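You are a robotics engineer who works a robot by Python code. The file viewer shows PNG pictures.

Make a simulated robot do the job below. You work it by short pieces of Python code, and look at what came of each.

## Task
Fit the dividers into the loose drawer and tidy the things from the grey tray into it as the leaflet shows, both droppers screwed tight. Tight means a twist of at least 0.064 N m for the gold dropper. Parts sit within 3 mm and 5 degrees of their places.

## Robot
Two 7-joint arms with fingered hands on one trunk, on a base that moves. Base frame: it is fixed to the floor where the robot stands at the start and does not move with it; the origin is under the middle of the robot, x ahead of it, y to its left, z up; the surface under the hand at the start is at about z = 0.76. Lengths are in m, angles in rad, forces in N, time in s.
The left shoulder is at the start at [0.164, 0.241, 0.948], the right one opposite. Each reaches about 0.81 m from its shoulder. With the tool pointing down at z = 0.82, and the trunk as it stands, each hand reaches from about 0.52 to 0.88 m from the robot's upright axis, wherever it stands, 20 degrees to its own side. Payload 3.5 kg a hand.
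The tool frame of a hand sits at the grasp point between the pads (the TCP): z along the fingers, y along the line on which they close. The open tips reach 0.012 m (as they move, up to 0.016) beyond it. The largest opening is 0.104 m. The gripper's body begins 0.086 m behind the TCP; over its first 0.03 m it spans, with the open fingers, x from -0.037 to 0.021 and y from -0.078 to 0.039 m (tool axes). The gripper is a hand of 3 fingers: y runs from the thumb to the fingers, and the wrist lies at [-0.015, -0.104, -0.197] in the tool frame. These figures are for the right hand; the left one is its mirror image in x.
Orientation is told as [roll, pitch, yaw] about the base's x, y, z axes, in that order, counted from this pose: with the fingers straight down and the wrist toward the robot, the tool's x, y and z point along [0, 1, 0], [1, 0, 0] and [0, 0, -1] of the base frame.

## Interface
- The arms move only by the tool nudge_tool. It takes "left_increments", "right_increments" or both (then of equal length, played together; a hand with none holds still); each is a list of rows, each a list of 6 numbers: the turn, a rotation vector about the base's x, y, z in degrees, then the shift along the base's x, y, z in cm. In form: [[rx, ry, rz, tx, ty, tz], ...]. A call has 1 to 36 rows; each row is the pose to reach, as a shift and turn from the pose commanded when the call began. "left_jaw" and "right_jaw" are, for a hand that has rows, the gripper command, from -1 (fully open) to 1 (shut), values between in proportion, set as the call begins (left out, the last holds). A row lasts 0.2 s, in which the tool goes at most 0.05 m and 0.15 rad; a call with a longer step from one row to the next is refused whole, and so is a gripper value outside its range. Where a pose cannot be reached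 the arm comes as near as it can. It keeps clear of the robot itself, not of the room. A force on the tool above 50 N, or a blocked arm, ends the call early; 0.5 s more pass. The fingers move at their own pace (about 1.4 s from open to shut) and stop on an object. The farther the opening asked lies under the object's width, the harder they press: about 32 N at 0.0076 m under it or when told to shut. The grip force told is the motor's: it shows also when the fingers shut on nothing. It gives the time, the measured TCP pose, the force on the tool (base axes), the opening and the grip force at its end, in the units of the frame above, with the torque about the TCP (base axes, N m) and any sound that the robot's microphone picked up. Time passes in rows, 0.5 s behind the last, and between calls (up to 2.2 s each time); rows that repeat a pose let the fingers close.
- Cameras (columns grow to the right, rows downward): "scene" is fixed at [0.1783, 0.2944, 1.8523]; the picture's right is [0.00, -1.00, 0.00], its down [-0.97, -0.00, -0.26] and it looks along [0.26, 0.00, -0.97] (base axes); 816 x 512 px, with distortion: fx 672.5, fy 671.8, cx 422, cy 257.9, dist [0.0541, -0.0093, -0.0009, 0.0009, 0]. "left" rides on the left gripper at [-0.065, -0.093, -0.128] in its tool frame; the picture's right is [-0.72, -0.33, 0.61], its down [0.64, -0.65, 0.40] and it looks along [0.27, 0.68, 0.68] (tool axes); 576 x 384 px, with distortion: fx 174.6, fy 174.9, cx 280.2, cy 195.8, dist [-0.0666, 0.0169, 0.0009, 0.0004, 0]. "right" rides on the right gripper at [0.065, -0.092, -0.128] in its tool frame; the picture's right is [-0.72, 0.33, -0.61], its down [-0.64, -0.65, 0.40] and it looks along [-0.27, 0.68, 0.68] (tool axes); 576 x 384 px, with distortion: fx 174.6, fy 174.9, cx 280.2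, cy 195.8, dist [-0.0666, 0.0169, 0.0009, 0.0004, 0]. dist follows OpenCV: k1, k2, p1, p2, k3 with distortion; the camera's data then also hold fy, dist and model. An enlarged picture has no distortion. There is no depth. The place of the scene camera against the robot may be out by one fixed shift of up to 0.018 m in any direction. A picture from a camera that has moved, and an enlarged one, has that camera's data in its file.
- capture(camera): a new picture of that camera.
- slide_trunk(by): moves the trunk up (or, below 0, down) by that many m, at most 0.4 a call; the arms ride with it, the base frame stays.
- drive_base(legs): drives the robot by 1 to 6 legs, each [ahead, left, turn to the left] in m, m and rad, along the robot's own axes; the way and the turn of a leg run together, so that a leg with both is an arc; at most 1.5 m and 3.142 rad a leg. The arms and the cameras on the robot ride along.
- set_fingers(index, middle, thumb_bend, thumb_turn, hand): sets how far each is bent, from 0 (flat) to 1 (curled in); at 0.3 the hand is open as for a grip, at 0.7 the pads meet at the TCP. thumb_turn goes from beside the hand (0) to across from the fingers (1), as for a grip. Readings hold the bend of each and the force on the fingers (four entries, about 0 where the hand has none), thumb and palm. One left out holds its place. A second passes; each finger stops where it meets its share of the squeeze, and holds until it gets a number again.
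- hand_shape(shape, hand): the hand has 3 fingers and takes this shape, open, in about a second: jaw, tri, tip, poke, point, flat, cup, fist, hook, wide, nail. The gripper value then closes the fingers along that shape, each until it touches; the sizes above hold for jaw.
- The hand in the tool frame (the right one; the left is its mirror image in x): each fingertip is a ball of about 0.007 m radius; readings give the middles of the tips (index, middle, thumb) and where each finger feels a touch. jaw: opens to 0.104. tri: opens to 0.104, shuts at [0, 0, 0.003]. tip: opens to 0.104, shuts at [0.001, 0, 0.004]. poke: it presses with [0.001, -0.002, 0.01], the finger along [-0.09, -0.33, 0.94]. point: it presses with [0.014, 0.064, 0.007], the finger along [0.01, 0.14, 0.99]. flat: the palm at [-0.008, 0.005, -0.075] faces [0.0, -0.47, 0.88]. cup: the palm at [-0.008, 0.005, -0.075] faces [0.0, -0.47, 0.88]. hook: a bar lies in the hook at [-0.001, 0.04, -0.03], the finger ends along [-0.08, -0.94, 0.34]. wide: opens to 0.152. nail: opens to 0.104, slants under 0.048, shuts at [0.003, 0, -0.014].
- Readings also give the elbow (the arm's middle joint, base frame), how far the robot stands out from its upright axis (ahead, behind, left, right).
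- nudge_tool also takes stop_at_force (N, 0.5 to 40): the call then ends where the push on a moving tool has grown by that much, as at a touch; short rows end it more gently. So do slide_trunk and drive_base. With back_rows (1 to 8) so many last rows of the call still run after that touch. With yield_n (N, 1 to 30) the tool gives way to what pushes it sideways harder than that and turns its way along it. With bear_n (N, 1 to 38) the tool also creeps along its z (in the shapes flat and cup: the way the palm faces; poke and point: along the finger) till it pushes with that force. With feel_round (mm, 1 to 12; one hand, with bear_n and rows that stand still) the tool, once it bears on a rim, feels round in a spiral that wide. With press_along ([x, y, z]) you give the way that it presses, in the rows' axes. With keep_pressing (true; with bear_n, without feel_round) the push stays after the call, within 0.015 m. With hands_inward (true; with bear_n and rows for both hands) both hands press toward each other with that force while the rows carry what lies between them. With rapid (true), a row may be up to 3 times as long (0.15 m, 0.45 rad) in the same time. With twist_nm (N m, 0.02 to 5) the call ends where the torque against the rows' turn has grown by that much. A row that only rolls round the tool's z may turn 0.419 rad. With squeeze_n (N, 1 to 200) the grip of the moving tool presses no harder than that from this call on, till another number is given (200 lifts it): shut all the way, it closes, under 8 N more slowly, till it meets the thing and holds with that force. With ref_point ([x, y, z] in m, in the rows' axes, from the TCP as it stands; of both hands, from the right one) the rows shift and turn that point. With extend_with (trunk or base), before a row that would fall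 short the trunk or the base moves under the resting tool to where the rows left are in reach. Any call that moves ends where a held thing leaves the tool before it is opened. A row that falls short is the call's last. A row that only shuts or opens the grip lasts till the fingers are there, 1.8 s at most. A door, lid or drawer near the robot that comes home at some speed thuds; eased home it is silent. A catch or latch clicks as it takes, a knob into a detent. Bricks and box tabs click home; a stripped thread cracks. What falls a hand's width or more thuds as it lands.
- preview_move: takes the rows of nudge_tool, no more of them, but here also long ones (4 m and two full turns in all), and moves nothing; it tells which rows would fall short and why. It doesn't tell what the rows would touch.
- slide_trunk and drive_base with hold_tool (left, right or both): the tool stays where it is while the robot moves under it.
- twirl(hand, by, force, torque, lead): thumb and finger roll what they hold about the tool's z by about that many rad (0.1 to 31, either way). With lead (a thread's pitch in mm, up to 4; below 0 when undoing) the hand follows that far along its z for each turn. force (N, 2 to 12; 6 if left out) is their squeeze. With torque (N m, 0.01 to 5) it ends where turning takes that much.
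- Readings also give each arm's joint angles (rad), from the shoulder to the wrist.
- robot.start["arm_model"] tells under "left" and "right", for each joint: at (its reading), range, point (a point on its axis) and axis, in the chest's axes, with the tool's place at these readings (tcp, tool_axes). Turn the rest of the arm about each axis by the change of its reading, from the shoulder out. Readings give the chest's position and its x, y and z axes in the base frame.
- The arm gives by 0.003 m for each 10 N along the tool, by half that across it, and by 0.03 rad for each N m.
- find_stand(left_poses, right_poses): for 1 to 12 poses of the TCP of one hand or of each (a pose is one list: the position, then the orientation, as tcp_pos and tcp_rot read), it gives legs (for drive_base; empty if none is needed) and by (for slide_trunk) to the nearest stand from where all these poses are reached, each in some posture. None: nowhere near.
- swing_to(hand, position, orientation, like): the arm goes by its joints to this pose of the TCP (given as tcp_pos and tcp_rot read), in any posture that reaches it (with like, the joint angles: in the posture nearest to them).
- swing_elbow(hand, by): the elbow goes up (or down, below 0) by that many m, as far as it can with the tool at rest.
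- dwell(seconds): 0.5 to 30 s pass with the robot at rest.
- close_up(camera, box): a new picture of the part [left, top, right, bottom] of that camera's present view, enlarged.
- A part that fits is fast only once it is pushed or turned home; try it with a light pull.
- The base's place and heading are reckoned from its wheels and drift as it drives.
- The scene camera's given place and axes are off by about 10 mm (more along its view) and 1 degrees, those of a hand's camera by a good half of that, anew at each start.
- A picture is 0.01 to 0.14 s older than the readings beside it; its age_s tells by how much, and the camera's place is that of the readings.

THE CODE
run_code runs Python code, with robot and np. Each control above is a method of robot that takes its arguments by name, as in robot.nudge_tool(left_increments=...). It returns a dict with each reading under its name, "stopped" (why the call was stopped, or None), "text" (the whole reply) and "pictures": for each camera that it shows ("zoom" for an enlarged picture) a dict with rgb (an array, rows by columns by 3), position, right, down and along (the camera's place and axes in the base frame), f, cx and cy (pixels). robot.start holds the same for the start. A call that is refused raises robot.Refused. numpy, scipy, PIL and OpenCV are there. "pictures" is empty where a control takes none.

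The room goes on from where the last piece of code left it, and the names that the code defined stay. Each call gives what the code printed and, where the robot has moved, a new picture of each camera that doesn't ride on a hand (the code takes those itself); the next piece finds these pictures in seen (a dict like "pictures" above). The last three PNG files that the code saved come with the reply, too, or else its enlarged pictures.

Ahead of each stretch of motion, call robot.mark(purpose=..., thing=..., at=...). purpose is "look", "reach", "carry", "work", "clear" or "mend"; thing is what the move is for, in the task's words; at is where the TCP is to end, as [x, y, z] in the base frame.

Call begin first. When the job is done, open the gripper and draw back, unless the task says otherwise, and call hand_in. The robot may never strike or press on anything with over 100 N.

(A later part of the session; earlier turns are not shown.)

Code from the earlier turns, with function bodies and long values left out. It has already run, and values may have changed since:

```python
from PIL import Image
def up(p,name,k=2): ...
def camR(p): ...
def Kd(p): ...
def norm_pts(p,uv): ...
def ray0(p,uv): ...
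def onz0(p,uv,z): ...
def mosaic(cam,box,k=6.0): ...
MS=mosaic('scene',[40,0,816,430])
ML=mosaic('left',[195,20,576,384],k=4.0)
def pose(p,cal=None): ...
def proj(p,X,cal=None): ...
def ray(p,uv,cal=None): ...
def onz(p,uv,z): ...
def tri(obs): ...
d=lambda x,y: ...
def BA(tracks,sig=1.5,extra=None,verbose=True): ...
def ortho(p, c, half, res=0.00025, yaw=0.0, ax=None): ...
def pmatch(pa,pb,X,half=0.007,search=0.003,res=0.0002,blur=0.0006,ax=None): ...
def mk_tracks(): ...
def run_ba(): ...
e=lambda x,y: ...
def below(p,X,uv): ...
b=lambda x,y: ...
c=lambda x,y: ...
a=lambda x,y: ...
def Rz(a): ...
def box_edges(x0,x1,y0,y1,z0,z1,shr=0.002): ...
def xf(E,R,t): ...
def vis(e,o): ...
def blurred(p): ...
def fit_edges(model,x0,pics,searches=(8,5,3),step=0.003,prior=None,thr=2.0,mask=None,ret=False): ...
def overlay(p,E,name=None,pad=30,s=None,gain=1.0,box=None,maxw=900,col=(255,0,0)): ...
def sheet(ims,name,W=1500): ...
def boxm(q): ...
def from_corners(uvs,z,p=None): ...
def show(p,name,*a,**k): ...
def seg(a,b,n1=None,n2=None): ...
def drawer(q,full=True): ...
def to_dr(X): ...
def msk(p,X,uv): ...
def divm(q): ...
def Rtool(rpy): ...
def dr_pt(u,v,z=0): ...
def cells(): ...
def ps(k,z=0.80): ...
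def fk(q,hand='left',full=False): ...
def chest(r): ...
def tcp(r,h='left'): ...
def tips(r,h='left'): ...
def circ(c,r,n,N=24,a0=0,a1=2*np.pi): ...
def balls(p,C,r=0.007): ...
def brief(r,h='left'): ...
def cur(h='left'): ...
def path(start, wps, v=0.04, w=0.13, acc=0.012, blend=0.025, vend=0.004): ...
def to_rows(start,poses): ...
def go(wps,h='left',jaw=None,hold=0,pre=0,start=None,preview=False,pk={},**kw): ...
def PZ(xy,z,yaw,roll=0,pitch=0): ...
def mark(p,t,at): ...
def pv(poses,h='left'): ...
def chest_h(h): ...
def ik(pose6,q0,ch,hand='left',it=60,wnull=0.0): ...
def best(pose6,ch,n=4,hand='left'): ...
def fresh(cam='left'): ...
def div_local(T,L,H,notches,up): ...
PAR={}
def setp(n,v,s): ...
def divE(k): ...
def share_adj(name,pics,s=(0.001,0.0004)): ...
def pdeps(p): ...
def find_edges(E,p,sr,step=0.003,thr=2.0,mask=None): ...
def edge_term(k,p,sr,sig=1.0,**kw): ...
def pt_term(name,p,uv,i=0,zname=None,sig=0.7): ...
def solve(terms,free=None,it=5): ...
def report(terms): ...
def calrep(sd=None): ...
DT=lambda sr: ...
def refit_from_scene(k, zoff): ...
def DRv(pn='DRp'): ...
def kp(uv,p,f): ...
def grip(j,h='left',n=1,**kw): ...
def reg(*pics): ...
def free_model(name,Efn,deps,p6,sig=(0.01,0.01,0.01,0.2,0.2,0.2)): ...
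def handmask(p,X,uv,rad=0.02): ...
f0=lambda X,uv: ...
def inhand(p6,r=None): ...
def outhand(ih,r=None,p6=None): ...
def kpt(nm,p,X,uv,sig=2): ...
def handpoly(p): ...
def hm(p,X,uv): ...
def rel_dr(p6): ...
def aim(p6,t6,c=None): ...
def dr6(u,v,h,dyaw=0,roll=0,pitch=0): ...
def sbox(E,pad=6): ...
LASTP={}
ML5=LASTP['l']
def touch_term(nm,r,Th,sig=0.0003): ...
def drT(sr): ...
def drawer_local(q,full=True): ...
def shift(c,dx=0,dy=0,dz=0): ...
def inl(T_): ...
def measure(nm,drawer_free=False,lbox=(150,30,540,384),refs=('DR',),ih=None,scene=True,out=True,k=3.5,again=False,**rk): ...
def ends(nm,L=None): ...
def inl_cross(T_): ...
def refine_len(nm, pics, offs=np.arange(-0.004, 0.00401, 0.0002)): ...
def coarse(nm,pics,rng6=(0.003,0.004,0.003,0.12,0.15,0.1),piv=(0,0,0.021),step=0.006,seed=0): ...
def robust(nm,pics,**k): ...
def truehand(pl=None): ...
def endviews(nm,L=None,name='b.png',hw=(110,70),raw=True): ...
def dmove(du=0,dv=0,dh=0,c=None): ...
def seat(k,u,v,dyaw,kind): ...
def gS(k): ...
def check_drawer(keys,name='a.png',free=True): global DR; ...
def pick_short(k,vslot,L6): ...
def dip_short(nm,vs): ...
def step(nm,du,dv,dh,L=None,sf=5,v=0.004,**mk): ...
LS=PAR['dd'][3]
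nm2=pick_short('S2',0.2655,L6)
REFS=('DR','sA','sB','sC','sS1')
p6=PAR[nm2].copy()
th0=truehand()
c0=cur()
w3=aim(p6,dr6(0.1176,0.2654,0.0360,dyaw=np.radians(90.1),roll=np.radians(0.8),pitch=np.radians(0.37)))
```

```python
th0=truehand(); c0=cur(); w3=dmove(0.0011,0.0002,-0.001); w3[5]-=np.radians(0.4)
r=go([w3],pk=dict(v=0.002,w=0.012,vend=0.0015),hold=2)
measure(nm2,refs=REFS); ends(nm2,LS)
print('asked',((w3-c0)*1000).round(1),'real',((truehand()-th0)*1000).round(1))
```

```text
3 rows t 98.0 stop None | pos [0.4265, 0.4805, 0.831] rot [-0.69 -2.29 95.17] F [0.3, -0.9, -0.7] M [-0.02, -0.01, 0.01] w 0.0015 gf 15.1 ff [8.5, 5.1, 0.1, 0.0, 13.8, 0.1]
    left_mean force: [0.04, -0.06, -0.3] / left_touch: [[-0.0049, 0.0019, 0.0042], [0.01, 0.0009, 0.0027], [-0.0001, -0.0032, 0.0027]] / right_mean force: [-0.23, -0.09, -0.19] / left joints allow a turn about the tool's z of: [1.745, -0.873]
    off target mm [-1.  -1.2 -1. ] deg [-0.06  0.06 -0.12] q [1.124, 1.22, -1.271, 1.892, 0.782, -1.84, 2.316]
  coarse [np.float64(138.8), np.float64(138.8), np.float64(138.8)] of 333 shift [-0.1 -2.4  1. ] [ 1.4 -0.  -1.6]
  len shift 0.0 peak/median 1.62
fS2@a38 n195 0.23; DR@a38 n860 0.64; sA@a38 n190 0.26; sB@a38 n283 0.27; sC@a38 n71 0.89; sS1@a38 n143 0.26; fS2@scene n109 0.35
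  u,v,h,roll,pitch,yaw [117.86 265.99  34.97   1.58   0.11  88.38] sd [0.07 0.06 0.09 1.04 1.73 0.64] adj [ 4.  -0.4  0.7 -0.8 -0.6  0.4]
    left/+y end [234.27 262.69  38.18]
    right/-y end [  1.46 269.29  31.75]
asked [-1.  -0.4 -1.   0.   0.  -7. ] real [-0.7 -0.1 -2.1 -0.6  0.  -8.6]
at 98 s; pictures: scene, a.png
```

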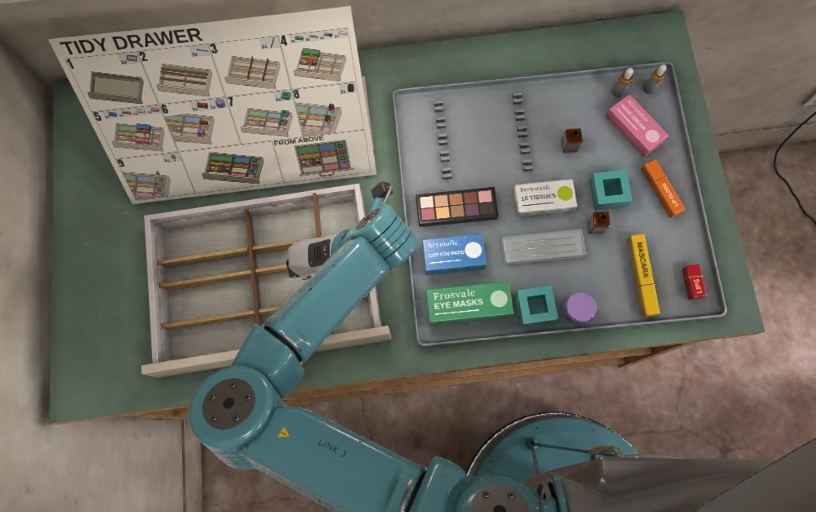

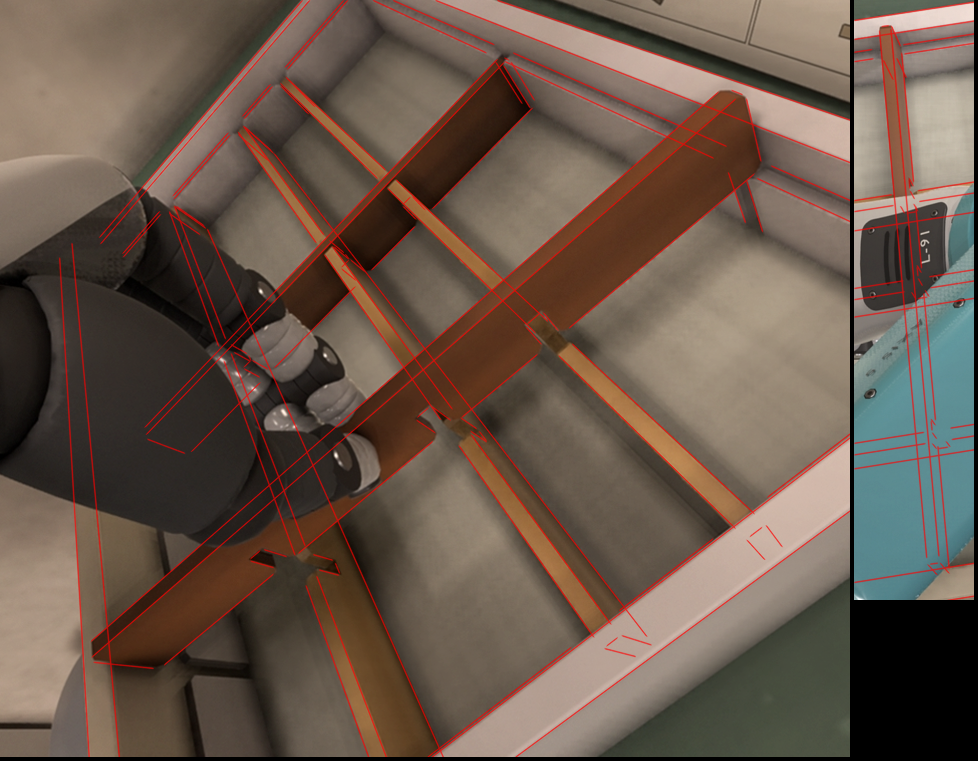

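```python
p6=PAR[nm2].copy(); th0=truehand(); c0=cur()
w3=aim(p6,dr6(0.1175,0.2655,0.0345,dyaw=np.radians(89.9),roll=np.radians(0.6),pitch=np.radians(0.1)))
r=go([w3],pk=dict(v=0.002,w=0.012,vend=0.0015),hold=2)
measure(nm2,refs=REFS); ends(nm2,LS)
print('asked',((w3-c0)*1000).round(1),'real',((truehand()-th0)*1000).round(1))
```

```text
5 rows t 99.1 stop None | pos [0.4273, 0.4811, 0.8306] rot [-1.89 -2.01 96.6 ] F [1.8, 0.9, 0.6] M [-0.04, -0.01, -0.06] w 0.0015 gf 14.7 ff [8.4, 5.3, 0.0, 0.0, 13.7, 0.0]
    left_mean force: [1.68, 0.37, 0.25] / left_touch: [[-0.0048, 0.0016, 0.0035], [0.0099, 0.0011, 0.0024], [0.0002, -0.0027, 0.0031]] / right_mean force: [0.04, -0.01, -0.43] / left joints allow a turn about the tool's z of: [1.745, -0.873]
    off target mm [0.9 0.5 0.3] deg [-0.22  0.35 -0.13] q [1.115, 1.225, -1.265, 1.902, 0.78, -1.838, 2.353]
  coarse [np.float64(140.3), np.float64(140.2), np.float64(139.3)] of 330 shift [-1.3  0.8  0.9] [ 0.9  0.  -0.2]
  len shift 0.0 peak/median 1.88
fS2@a39 n200 0.22; DR@a39 n809 0.56; sA@a39 n188 0.29; sB@a39 n285 0.29; sC@a39 n81 0.86; sS1@a39 n141 0.28; fS2@scene n113 0.41
  u,v,h,roll,pitch,yaw [117.89 265.91  34.61   0.42   0.25  88.98] sd [0.06 0.05 0.07 0.94 1.73 0.54] adj [ 2.4 -0.4 -0.9 -0.8  0.3  0.1]
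    left/+y end [234.37 263.83  35.47]
    right/-y end [  1.42 267.99  33.75]
asked [ -0.1   0.1  -0.7 -17.1  -1.1  27.3] real [ -0.6  -0.4  -0.3 -22.2   1.9  22.5]
at 99 s; pictures: scene, a.png
```

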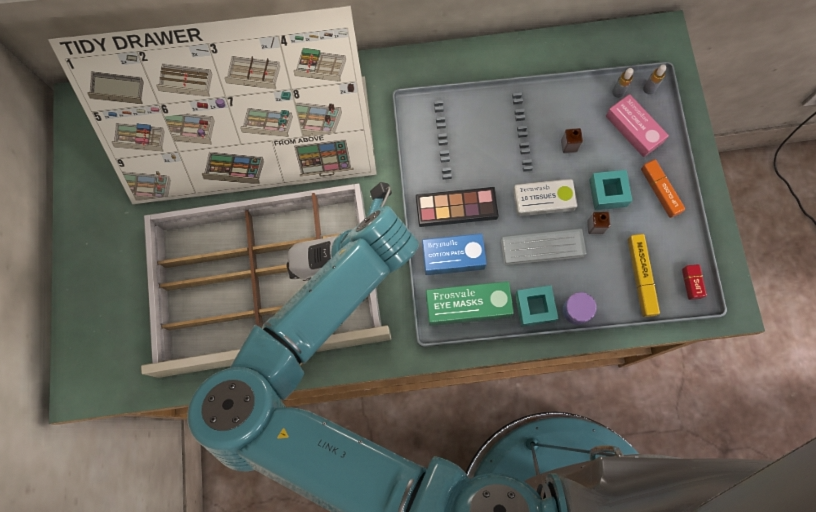

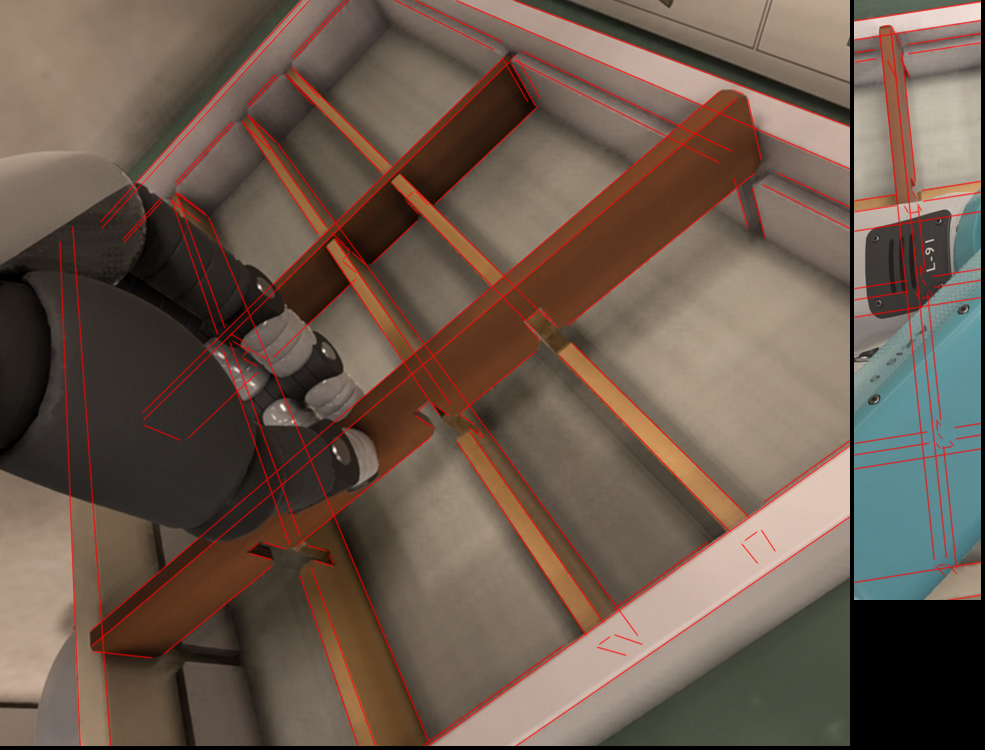

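```python
th0=truehand(); c0=cur(); w3=dmove(-0.0008,-0.0003,-0.002)
r=go([w3],pk=dict(v=0.002,w=0.012,vend=0.0015),hold=2)
measure(nm2,refs=REFS); ends(nm2,LS)
print('asked',((w3-c0)*1000).round(1),'real',((truehand()-th0)*1000).round(1))
```

```text
4 rows t 100.0 stop None | pos [0.4282, 0.4806, 0.8285] rot [-1.78 -2.01 96.6 ] F [-0.1, -0.9, -0.2] M [-0.04, 0.0, 0.0] w 0.0012 gf 14.9 ff [8.5, 4.7, 0.1, 0.1, 13.2, 0.1]
    left_mean force: [0.52, -0.56, 0.23] / left_touch: [[-0.0051, 0.0023, 0.0049], [0.0092, 0.0007, 0.0039], [-0.0004, -0.0029, 0.0031]] / right_mean force: [0.15, -0.07, -0.11] / left joints allow a turn about the tool's z of: [1.745, -0.873]
    off target mm [ 0.2 -0.9 -0.1] deg [0.11 0.   0.  ] q [1.114, 1.223, -1.267, 1.897, 0.78, -1.836, 2.351]
  coarse [np.float64(141.5), np.float64(141.4), np.float64(141.2)] of 332 shift [-0.1  0.2  1.9] [-1.3  1.2  0.1]
  len shift 0.2 peak/median 1.97
fS2@a40 n198 0.28; DR@a40 n814 0.57; sA@a40 n188 0.28; sB@a40 n285 0.27; sC@a40 n81 0.90; sS1@a40 n139 0.27; fS2@scene n108 0.45
  u,v,h,roll,pitch,yaw [117.2  266.56  33.57  -1.4    1.31  88.63] sd [0.06 0.06 0.09 1.2  1.75 0.8 ] adj [ 2.6 -0.1 -2.1 -0.8 -0.3 -0.4]
    left/+y end [233.63 263.84  30.73]
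    right/-y end [  0.77 269.28  36.42]
asked [ 0.7  0.4 -2.   0.   0.   0. ] real [ 0.  -0.  -1.4  1.6  0.3  0.2]
at 100 s; pictures: scene, a.png
```

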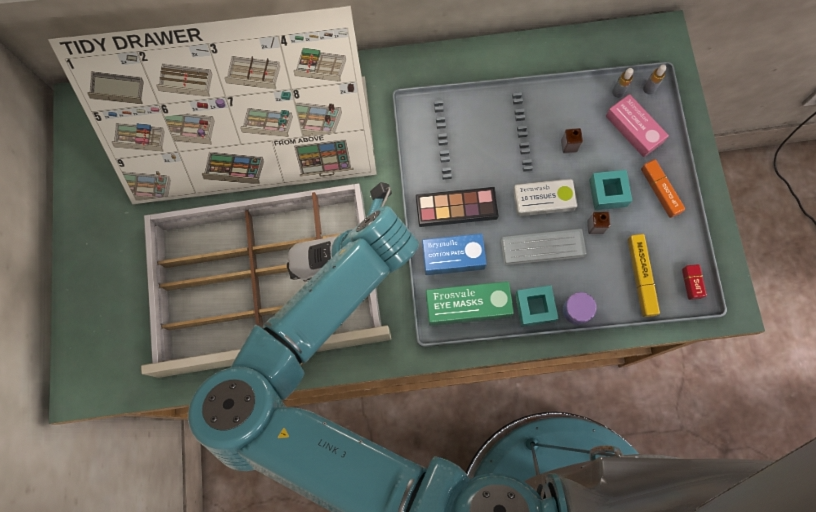

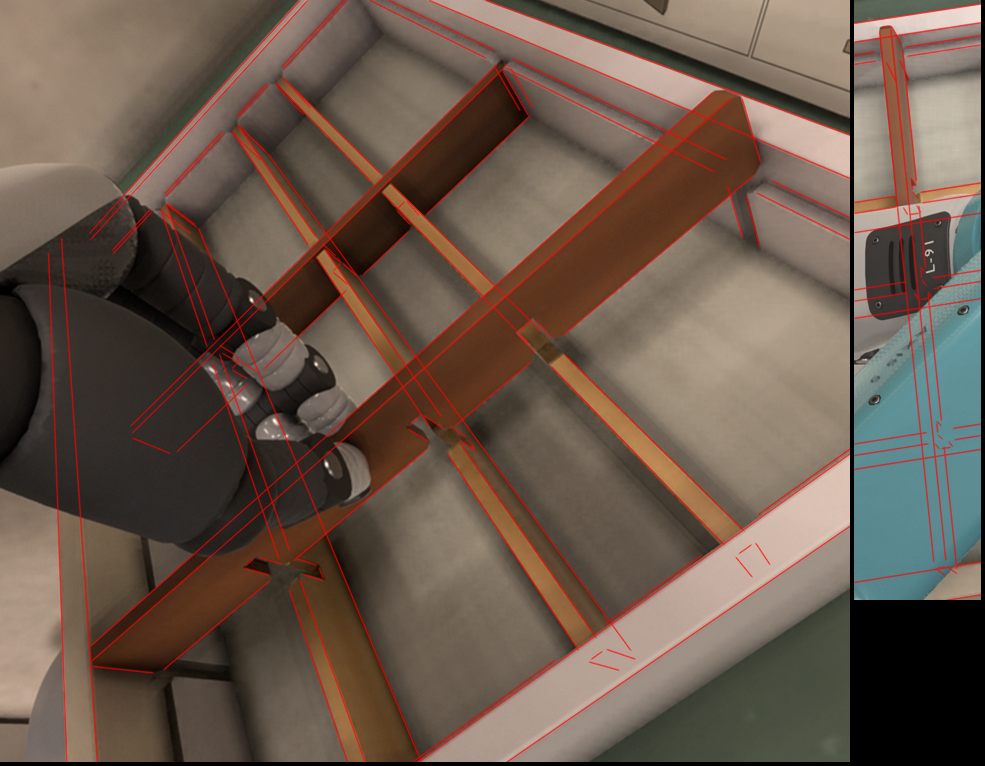

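```python
th0=truehand(); c0=cur(); w3=dmove(0,-0.0008,-0.002); w3[5]+=np.radians(1.2)
r=go([w3],pk=dict(v=0.002,w=0.012,vend=0.0015),hold=2)
measure(nm2,refs=REFS); ends(nm2,LS)
print('asked',((w3-c0)*1000).round(1),'real',((truehand()-th0)*1000).round(1))
```

```text
4 rows t 100.9 stop None | pos [0.4269, 0.4812, 0.8271] rot [-1.78 -2.18 97.86] F [0.1, -0.1, -1.0] M [-0.02, 0.03, -0.01] w 0.0011 gf 15.2 ff [8.5, 4.7, 0.1, 0.0, 13.2, 0.1]
    left_mean force: [0.04, 0.15, 0.06] / left_touch: [[-0.0053, 0.0019, 0.0044], [0.0099, 0.0019, 0.004], [-0.0001, -0.0033, 0.0029]] / right_mean force: [-0.15, 0.4, 0.18] / left joints allow a turn about the tool's z of: [1.745, -0.873]
    off target mm [-1.2 -0.2  0.6] deg [ 0.   -0.17  0.06] q [1.11, 1.215, -1.264, 1.883, 0.785, -1.843, 2.365]
  coarse [np.float64(141.0), np.float64(140.7), np.float64(140.6)] of 330 shift [-1.  -2.1  1. ] [0.5 0.6 0.3]
  len shift 0.4 peak/median 1.73
fS2@a41 n190 0.29; DR@a41 n848 0.64; sA@a41 n188 0.25; sB@a41 n286 0.31; sC@a41 n102 0.86; sS1@a41 n146 0.25; fS2@scene n120 0.63
  u,v,h,roll,pitch,yaw [116.9  266.02  32.35  -1.21   1.69  89.81] sd [0.06 0.06 0.09 1.12 1.8  0.72] adj [ 2.1 -0.1 -1.1 -1.7 -0.9  0.3]
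    left/+y end [233.37 265.69  29.88]
    right/-y end [  0.43 266.34  34.81]
asked [-0.1  0.8 -2.   0.   0.  20.9] real [ 0.2  0.8 -1.6 -0.   0.2 23.2]
at 101 s; pictures: scene, a.png
```

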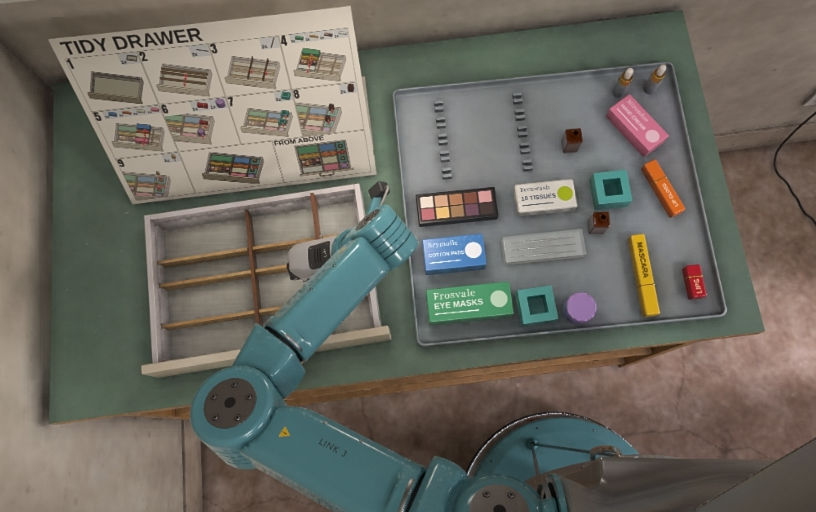

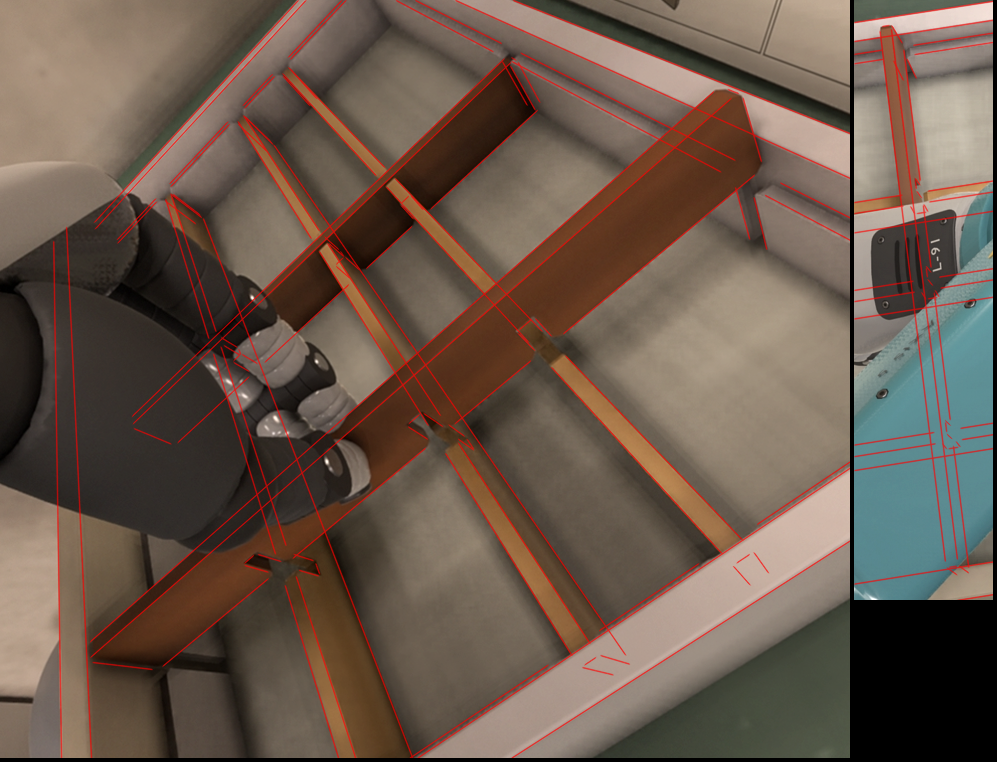

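```python
mark('carry','short divider',dmove(0,0,-0.032))
r=step(nm2,0.0001,-0.0002,-0.014,LS,sf=4)
e_=rel_dr(PAR[nm2])
if abs(e_[3]+0.6)<1.3 and r['stopped'] is None and abs(e_[5]-90)<0.7:
    r=step(nm2,0,0,-e_[2]/1000+0.003,LS,sf=4)
```

```text
4 rows t 102.2 stop None | pos [0.4274, 0.4815, 0.8136] rot [-1.78 -2.18 97.86] F [0.1, -1.2, -0.3] M [0.0, -0.01, 0.0] w 0.0011 gf 15.0 ff [8.2, 4.4, 0.1, 0.0, 14.0, 0.1]
    left_touch: [[-0.005, 0.0021, 0.0037], [0.0097, 0.0016, 0.0027], [-0.0001, -0.0033, 0.0032]] / left joints allow a turn about the tool's z of: [1.745, -0.873]
    off target mm [0.6 0.1 0.5] deg [0. 0. 0.] q [1.086, 1.201, -1.272, 1.859, 0.766, -1.813, 2.375]
  coarse [np.float64(125.0), np.float64(124.9), np.float64(124.9)] of 331 shift [-2.5 -0.5  3. ] [2.5 1.4 2.3]
  len shift 0.0 peak/median 1.17
fS2@a42 n186 0.42; DR@a42 n881 0.64; sA@a42 n192 0.23; sB@a42 n279 0.32; sC@a42 n90 0.94; sS1@a42 n141 0.25; fS2@scene n89 0.85
  u,v,h,roll,pitch,yaw [116.61 268.39  21.23   0.98   2.93  91.74] sd [0.07 0.07 0.09 1.12 2.23 0.76] adj [ 2.  -1.5  0.9 -0.9 -1.6 -0.3]
    left/+y end [233.04 271.82  23.21]
    right/-y end [  0.18 264.96  19.25]
asked [ -0.1   0.2 -14.    0.    0.    0. ] real [ -0.1   0.4 -13.9   0.2   0.5  -0.3]
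at 102 s; pictures: scene, a.png
```

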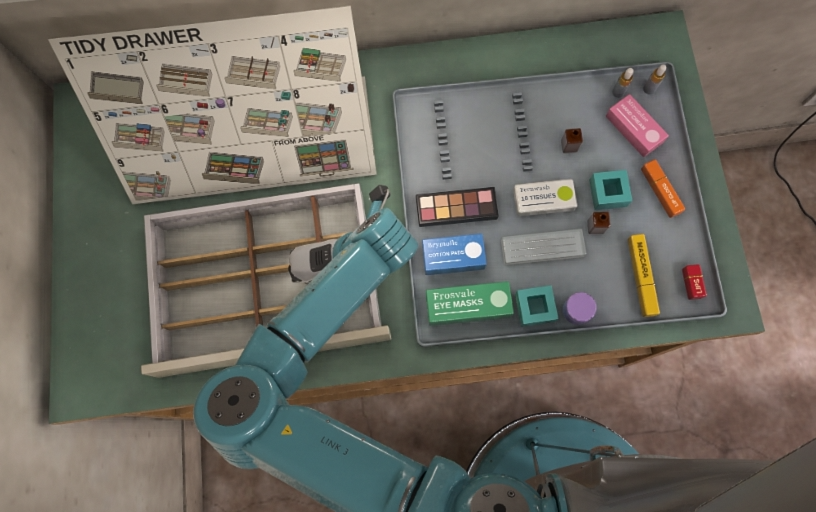

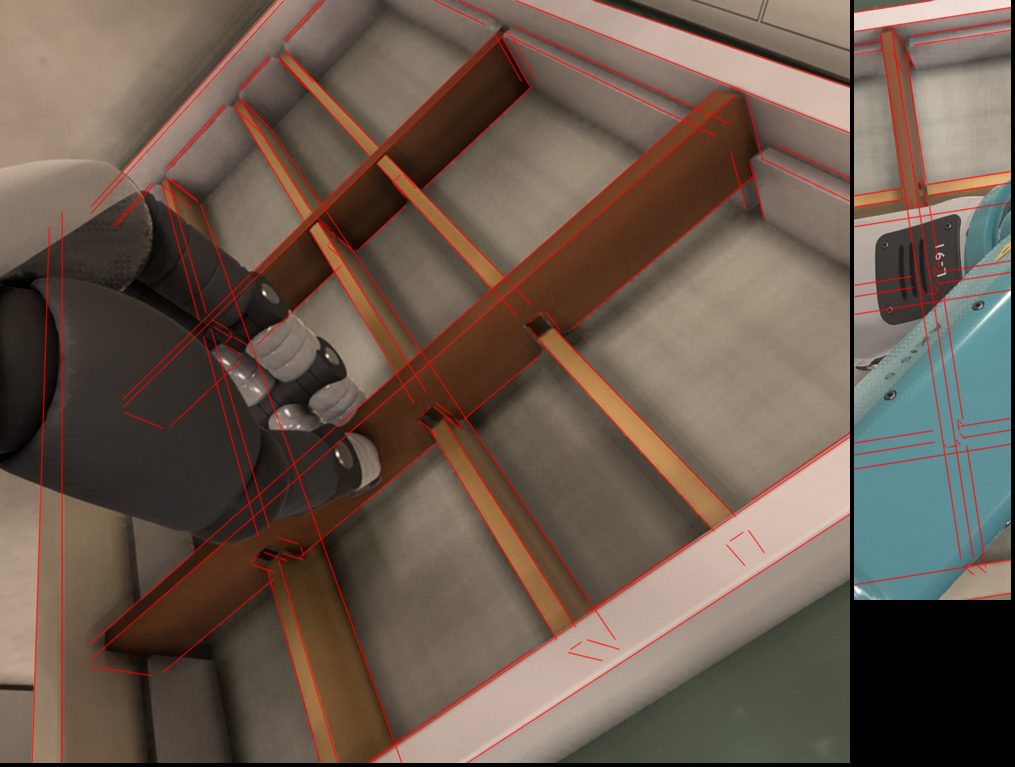

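```python
PAR[nm2][:]=dr6(0.1172,0.2656,0.018,dyaw=np.pi/2,roll=np.radians(-1.2))
sv_=LASTP['s']
measure(nm2,refs=REFS,again=True,scene=False,rng6=(0.001,0.001,0.005,0.05,0.04,0.01)); ends(nm2,LS)
show(LASTP['l'],'b.png',[150,600,750,1100],s=2,gain=2.0)
```

```text
coarse [np.float64(78.0), np.float64(77.9), np.float64(77.8)] of 145 shift [-0.4 -0.5  1.5] [0.4 2.6 0.3]
  len shift 0.0 peak/median 1.5
fS2@a42 n191 0.28; DR@a42 n873 0.61; sA@a42 n192 0.24; sB@a42 n280 0.32; sC@a42 n89 0.93; sS1@a42 n141 0.27
  u,v,h,roll,pitch,yaw [117.04 266.85  19.08  -0.81   3.23  90.23] sd [0.09 0.11 0.16 2.07 2.72 1.65] adj [ 2.3 -1.3  0.8 -0.9 -1.7 -0.3]
    left/+y end [233.52 267.41  17.43]
    right/-y end [  0.55 266.28  20.73]
at 102 s; pictures: a.png, b.png
```

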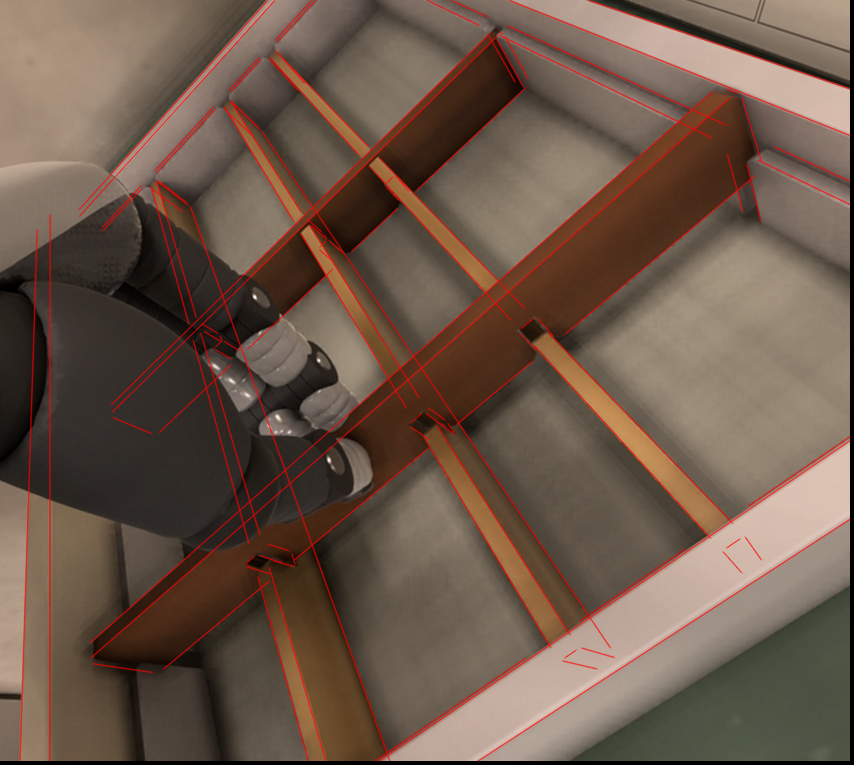

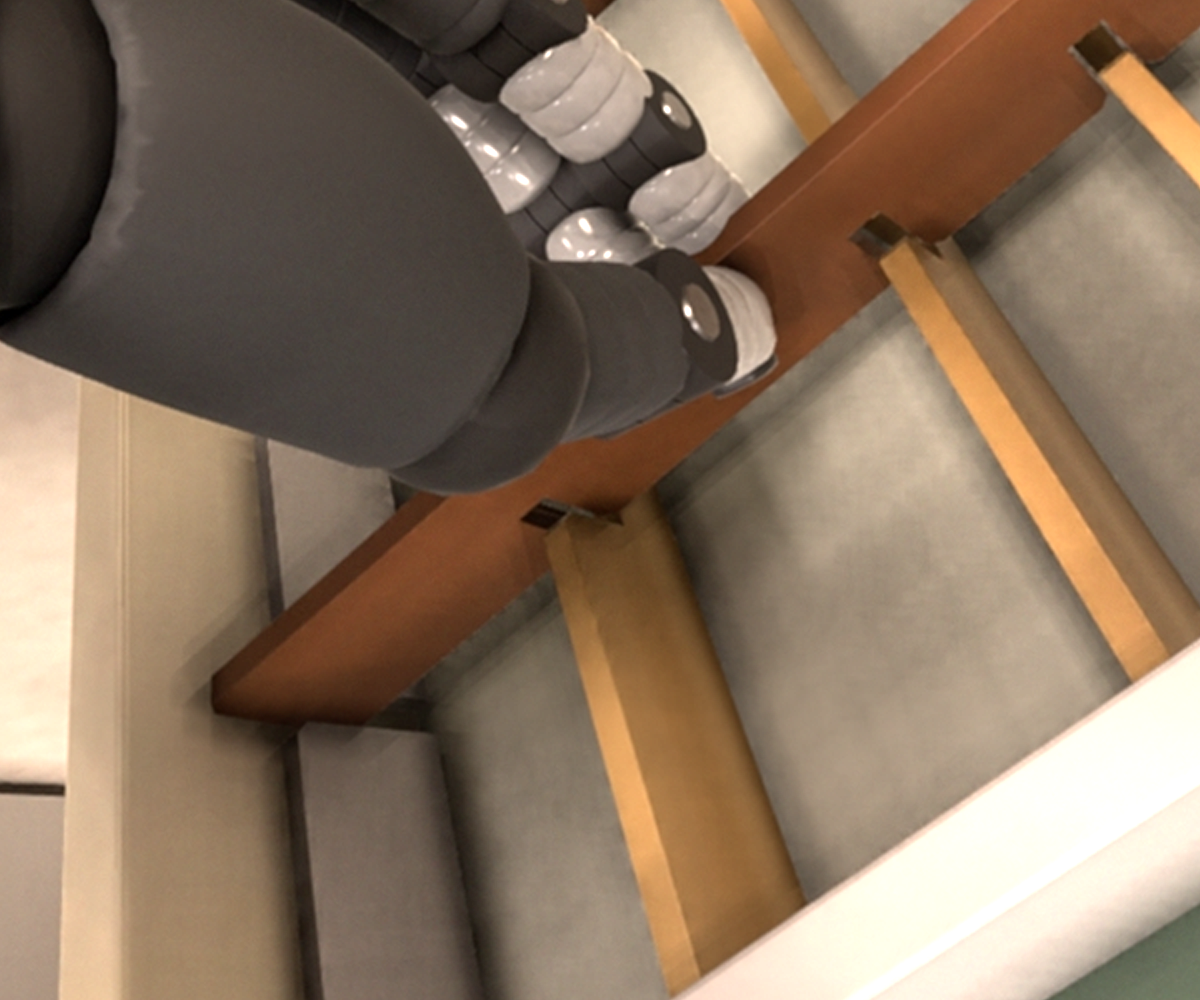

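```python
r=step(nm2,0.0001,-0.0003,-0.017,LS,sf=4,scene=False,rng6=(0.001,0.001,0.005,0.05,0.05,0.01))
```

```text
5 rows t 103.6 stop None | pos [0.4269, 0.4816, 0.7959] rot [-1.78 -2.18 97.86] F [0.1, -2.7, 0.2] M [0.01, 0.04, 0.03] w 0.0011 gf 14.8 ff [7.8, 4.2, 0.0, 0.0, 14.7, 0.0]
    left_touch: [[-0.0049, 0.0009, 0.003], [0.0102, 0.0021, 0.0037], [0.0004, -0.0043, 0.0032]] / left joints allow a turn about the tool's z of: [1.745, -0.873]
    off target mm [-0.3 -0.2 -0.7] deg [0. 0. 0.] q [1.056, 1.18, -1.283, 1.827, 0.744, -1.78, 2.389]
  coarse [np.float64(73.5), np.float64(73.4), np.float64(73.3)] of 145 shift [ 0.9 -0.6 -1.7] [1.  0.4 0.5]
  len shift -0.2 peak/median 1.78
fS2@a43 n164 0.26; DR@a43 n877 0.75; sA@a43 n200 0.32; sB@a43 n273 0.21; sC@a43 n80 0.53; sS1@a43 n141 0.29
  u,v,h,roll,pitch,yaw [116.94 266.03   0.55  -0.18   1.79  90.39] sd [0.1  0.12 0.18 2.12 3.02 1.66] adj [ 2.1  0.6  0.9  0.2 -0.2 -0.8]
    left/+y end [233.43 266.83   0.18]
    right/-y end [  0.45 265.24   0.93]
asked [ -0.2   0.3 -17.    0.    0.    0. ] real [  0.3  -0.6 -16.8   0.9   0.6   1.3]
at 104 s; pictures: scene, a.png
```

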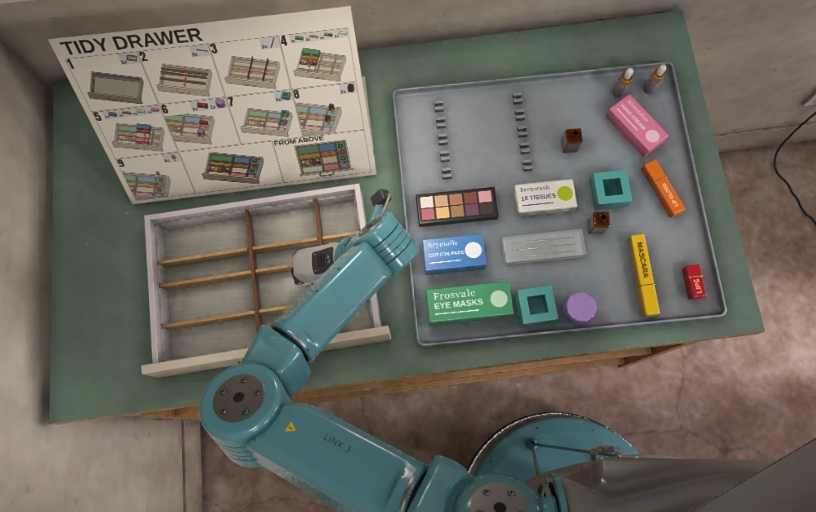

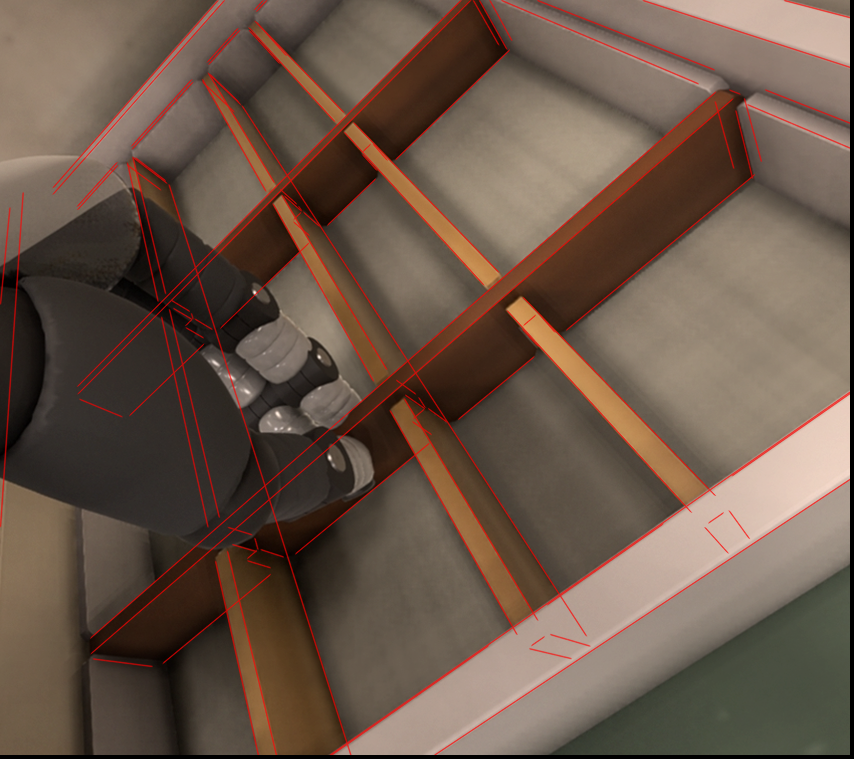

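```python
seat('S2',0.1173,0.2656,np.pi/2,'S2'); REFS=('DR','sA','sB','sC','sS1','sS2')
c0=cur(); mark('clear','short divider',shift(c0,dz=0.06))
grip(0.70)
r=brief(robot.slide_trunk(by=0.06))
def top(k): return PAR['zt'][0]+PAR['d'+k][2]
q=PAR['pgreen']; g=PZ(q[:2]+Rz(q[2])[:2,:2]@[0.0,-0.001],top('green')+0.002,q[2])
mark('reach','green eye mask box',g)
pl=fresh(); st=truehand(pl); print(st,cur())
wps=[np.r_[0.43,0.36,0.865,0,0,np.radians(45)],shift(g,dz=0.05),shift(g,dz=0.022)]
rr=go(wps,preview=True,start=st)
if 'every row' in rr['text']:
    r=go(wps,jaw=-0.3,start=st,pk=dict(blend=0.03)); print(r['left_fingertips'])
    MSd=check_drawer(['sA','sB','sC','sS1','sS2'],name='b.png')
```

```text
t 104.7 stop None | pos [0.4265, 0.4826, 0.7962] rot [-1.83 -2.18 97.8 ] F [0.5, 0.1, 0.7] M [0.01, 0.02, 0.01] w 0.0159 gf 0.0 ff [0.1, 0.0, 0.1, 0.0, 0.0, 0.0]
    left_mean force: [0.27, -1.42, 0.33] / right_mean force: [0.01, 0.12, 0.0] / left joints allow a turn about the tool's z of: [1.745, -0.873]
    tips [[-0.0053, 0.0138, 0.0034], [0.0102, 0.0141, 0.0037], [-0.0005, -0.0173, 0.0033]]
t 106.0 stop None | pos [0.4279, 0.4814, 0.8542] rot [-1.66 -2.35 97.98] F [0.1, 0.0, -0.4] M [0.01, 0.0, 0.03] w 0.0159 gf 0.1 ff [0.0, 0.0, 0.1, 0.0, 0.0, 0.0]
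[ 0.4268  0.483   0.8548 -0.03   -0.0418  1.7112] [ 0.4279  0.4814  0.8542 -0.029  -0.041   1.71  ]
16 rows: every row is in reach

16 rows t 109.7 stop None | pos [0.3844, 0.2441, 0.8272] rot [0.23 0.06 6.3 ] F [1.0, -0.1, -0.5] M [-0.02, -0.03, -0.02] w 0.067 gf 0.1 ff [0.1, 0.0, 0.1, 0.1, 0.0, 0.0]
    left joints allow a turn about the tool's z of: [4.363, -0.873]
    off target mm [ 0.8 -0.3 -0.5] deg [ 0.23  0.06 -0.35] q [0.499, 1.042, -1.038, 2.307, 0.188, -1.33, 1.333]
[[-0.0062, 0.0418, 0.005], [0.0105, 0.041, 0.004], [0.0, -0.0425, 0.0027]]
DR@scene n1156 0.41; sA@scene n336 0.28; sB@scene n335 0.25; sC@scene n330 0.25; sS1@scene n228 0.27; sS2@scene n235 0.34
drawer moved [ 0.09 -0.04 -0.47 -0.  ] {'sA': [68.5, 166.4], 'sB': [107.4, 166.6], 'sC': [174.2, 166.8], 'sS1': [117.4, 150.8], 'sS2': [117.4, 265.5]}
at 110 s; pictures: scene, b.png
```

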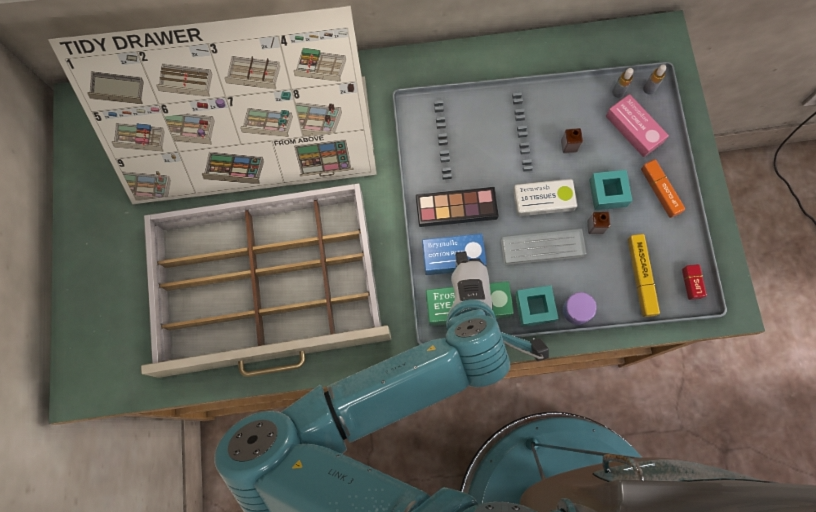

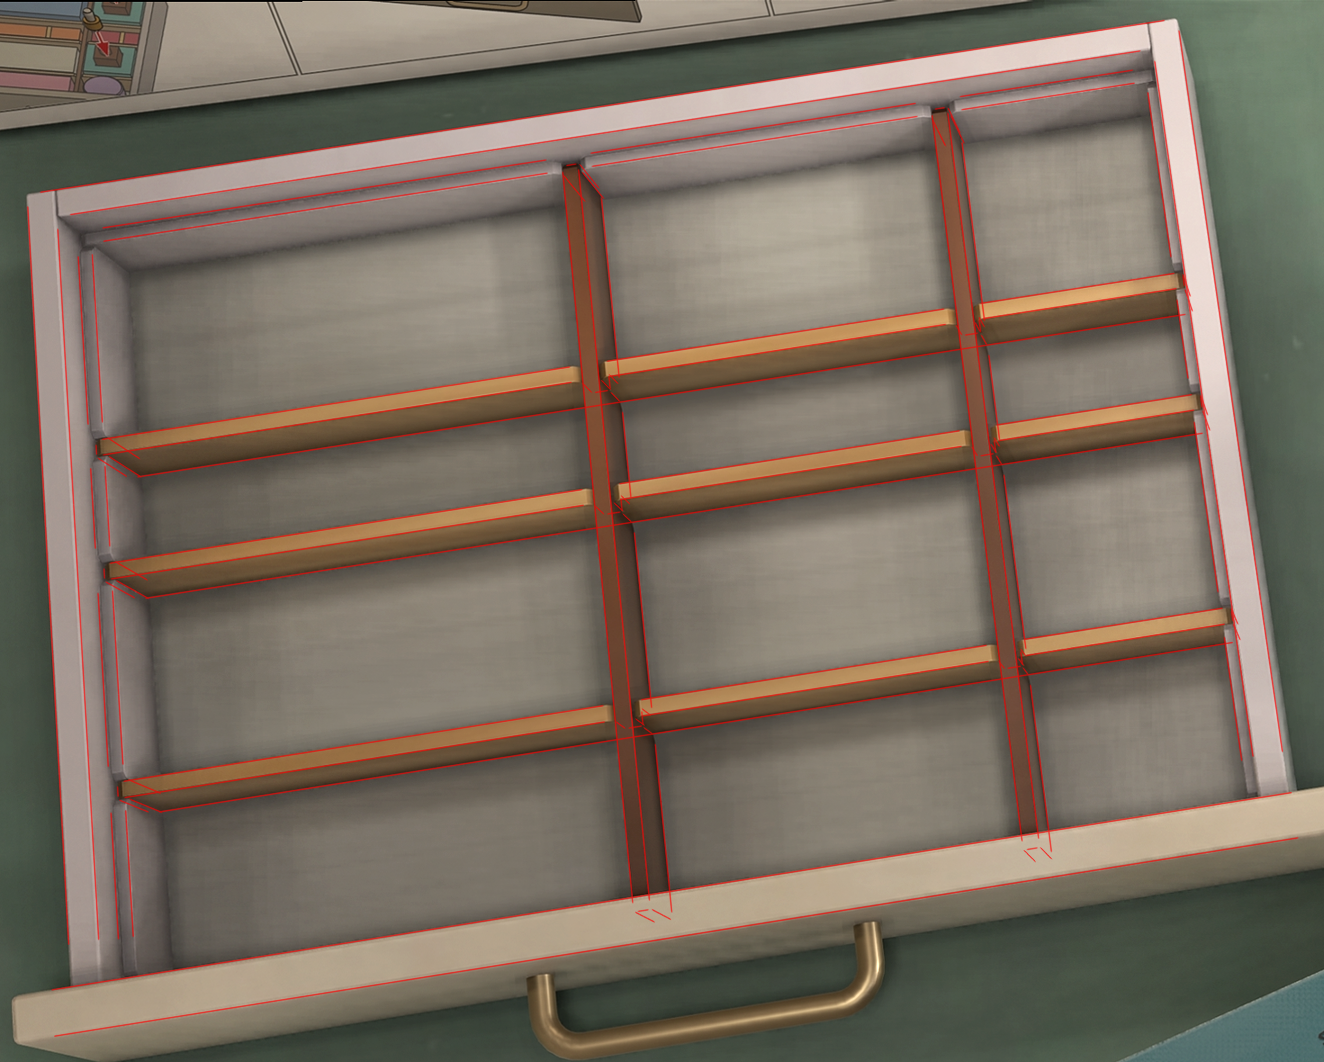

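```python
# leaflet plane from three triangulated corners, seen by the hand camera earlier
TR=tri([(MS,(1848,40)),(ML,d(60,349))])[0]; BRc=tri([(MS,(1997,1037)),(ML,d(319,565))])[0]
BLc=onz(MS,(552,1216),BRc[2])[0]
er=(BRc-BLc)/np.linalg.norm(BRc-BLc); ed=(BRc-TR); ed-=er*(ed@er); ed/=np.linalg.norm(ed); nrm=np.cross(er,ed)
o,v=ray(MS,(1680,940)); Xc=o+v[0]*((BRc-o)@nrm)/(v[0]@nrm)
ims=[ortho(p,Xc,(0.06,0.045),0.0001,ax=(er,ed))[0] for p in (ML5,)]
Image.fromarray(np.clip(ims[0]*1.3,0,255).astype(np.uint8)).save('a.png')
```

```text
at 110 s; pictures: a.png
```

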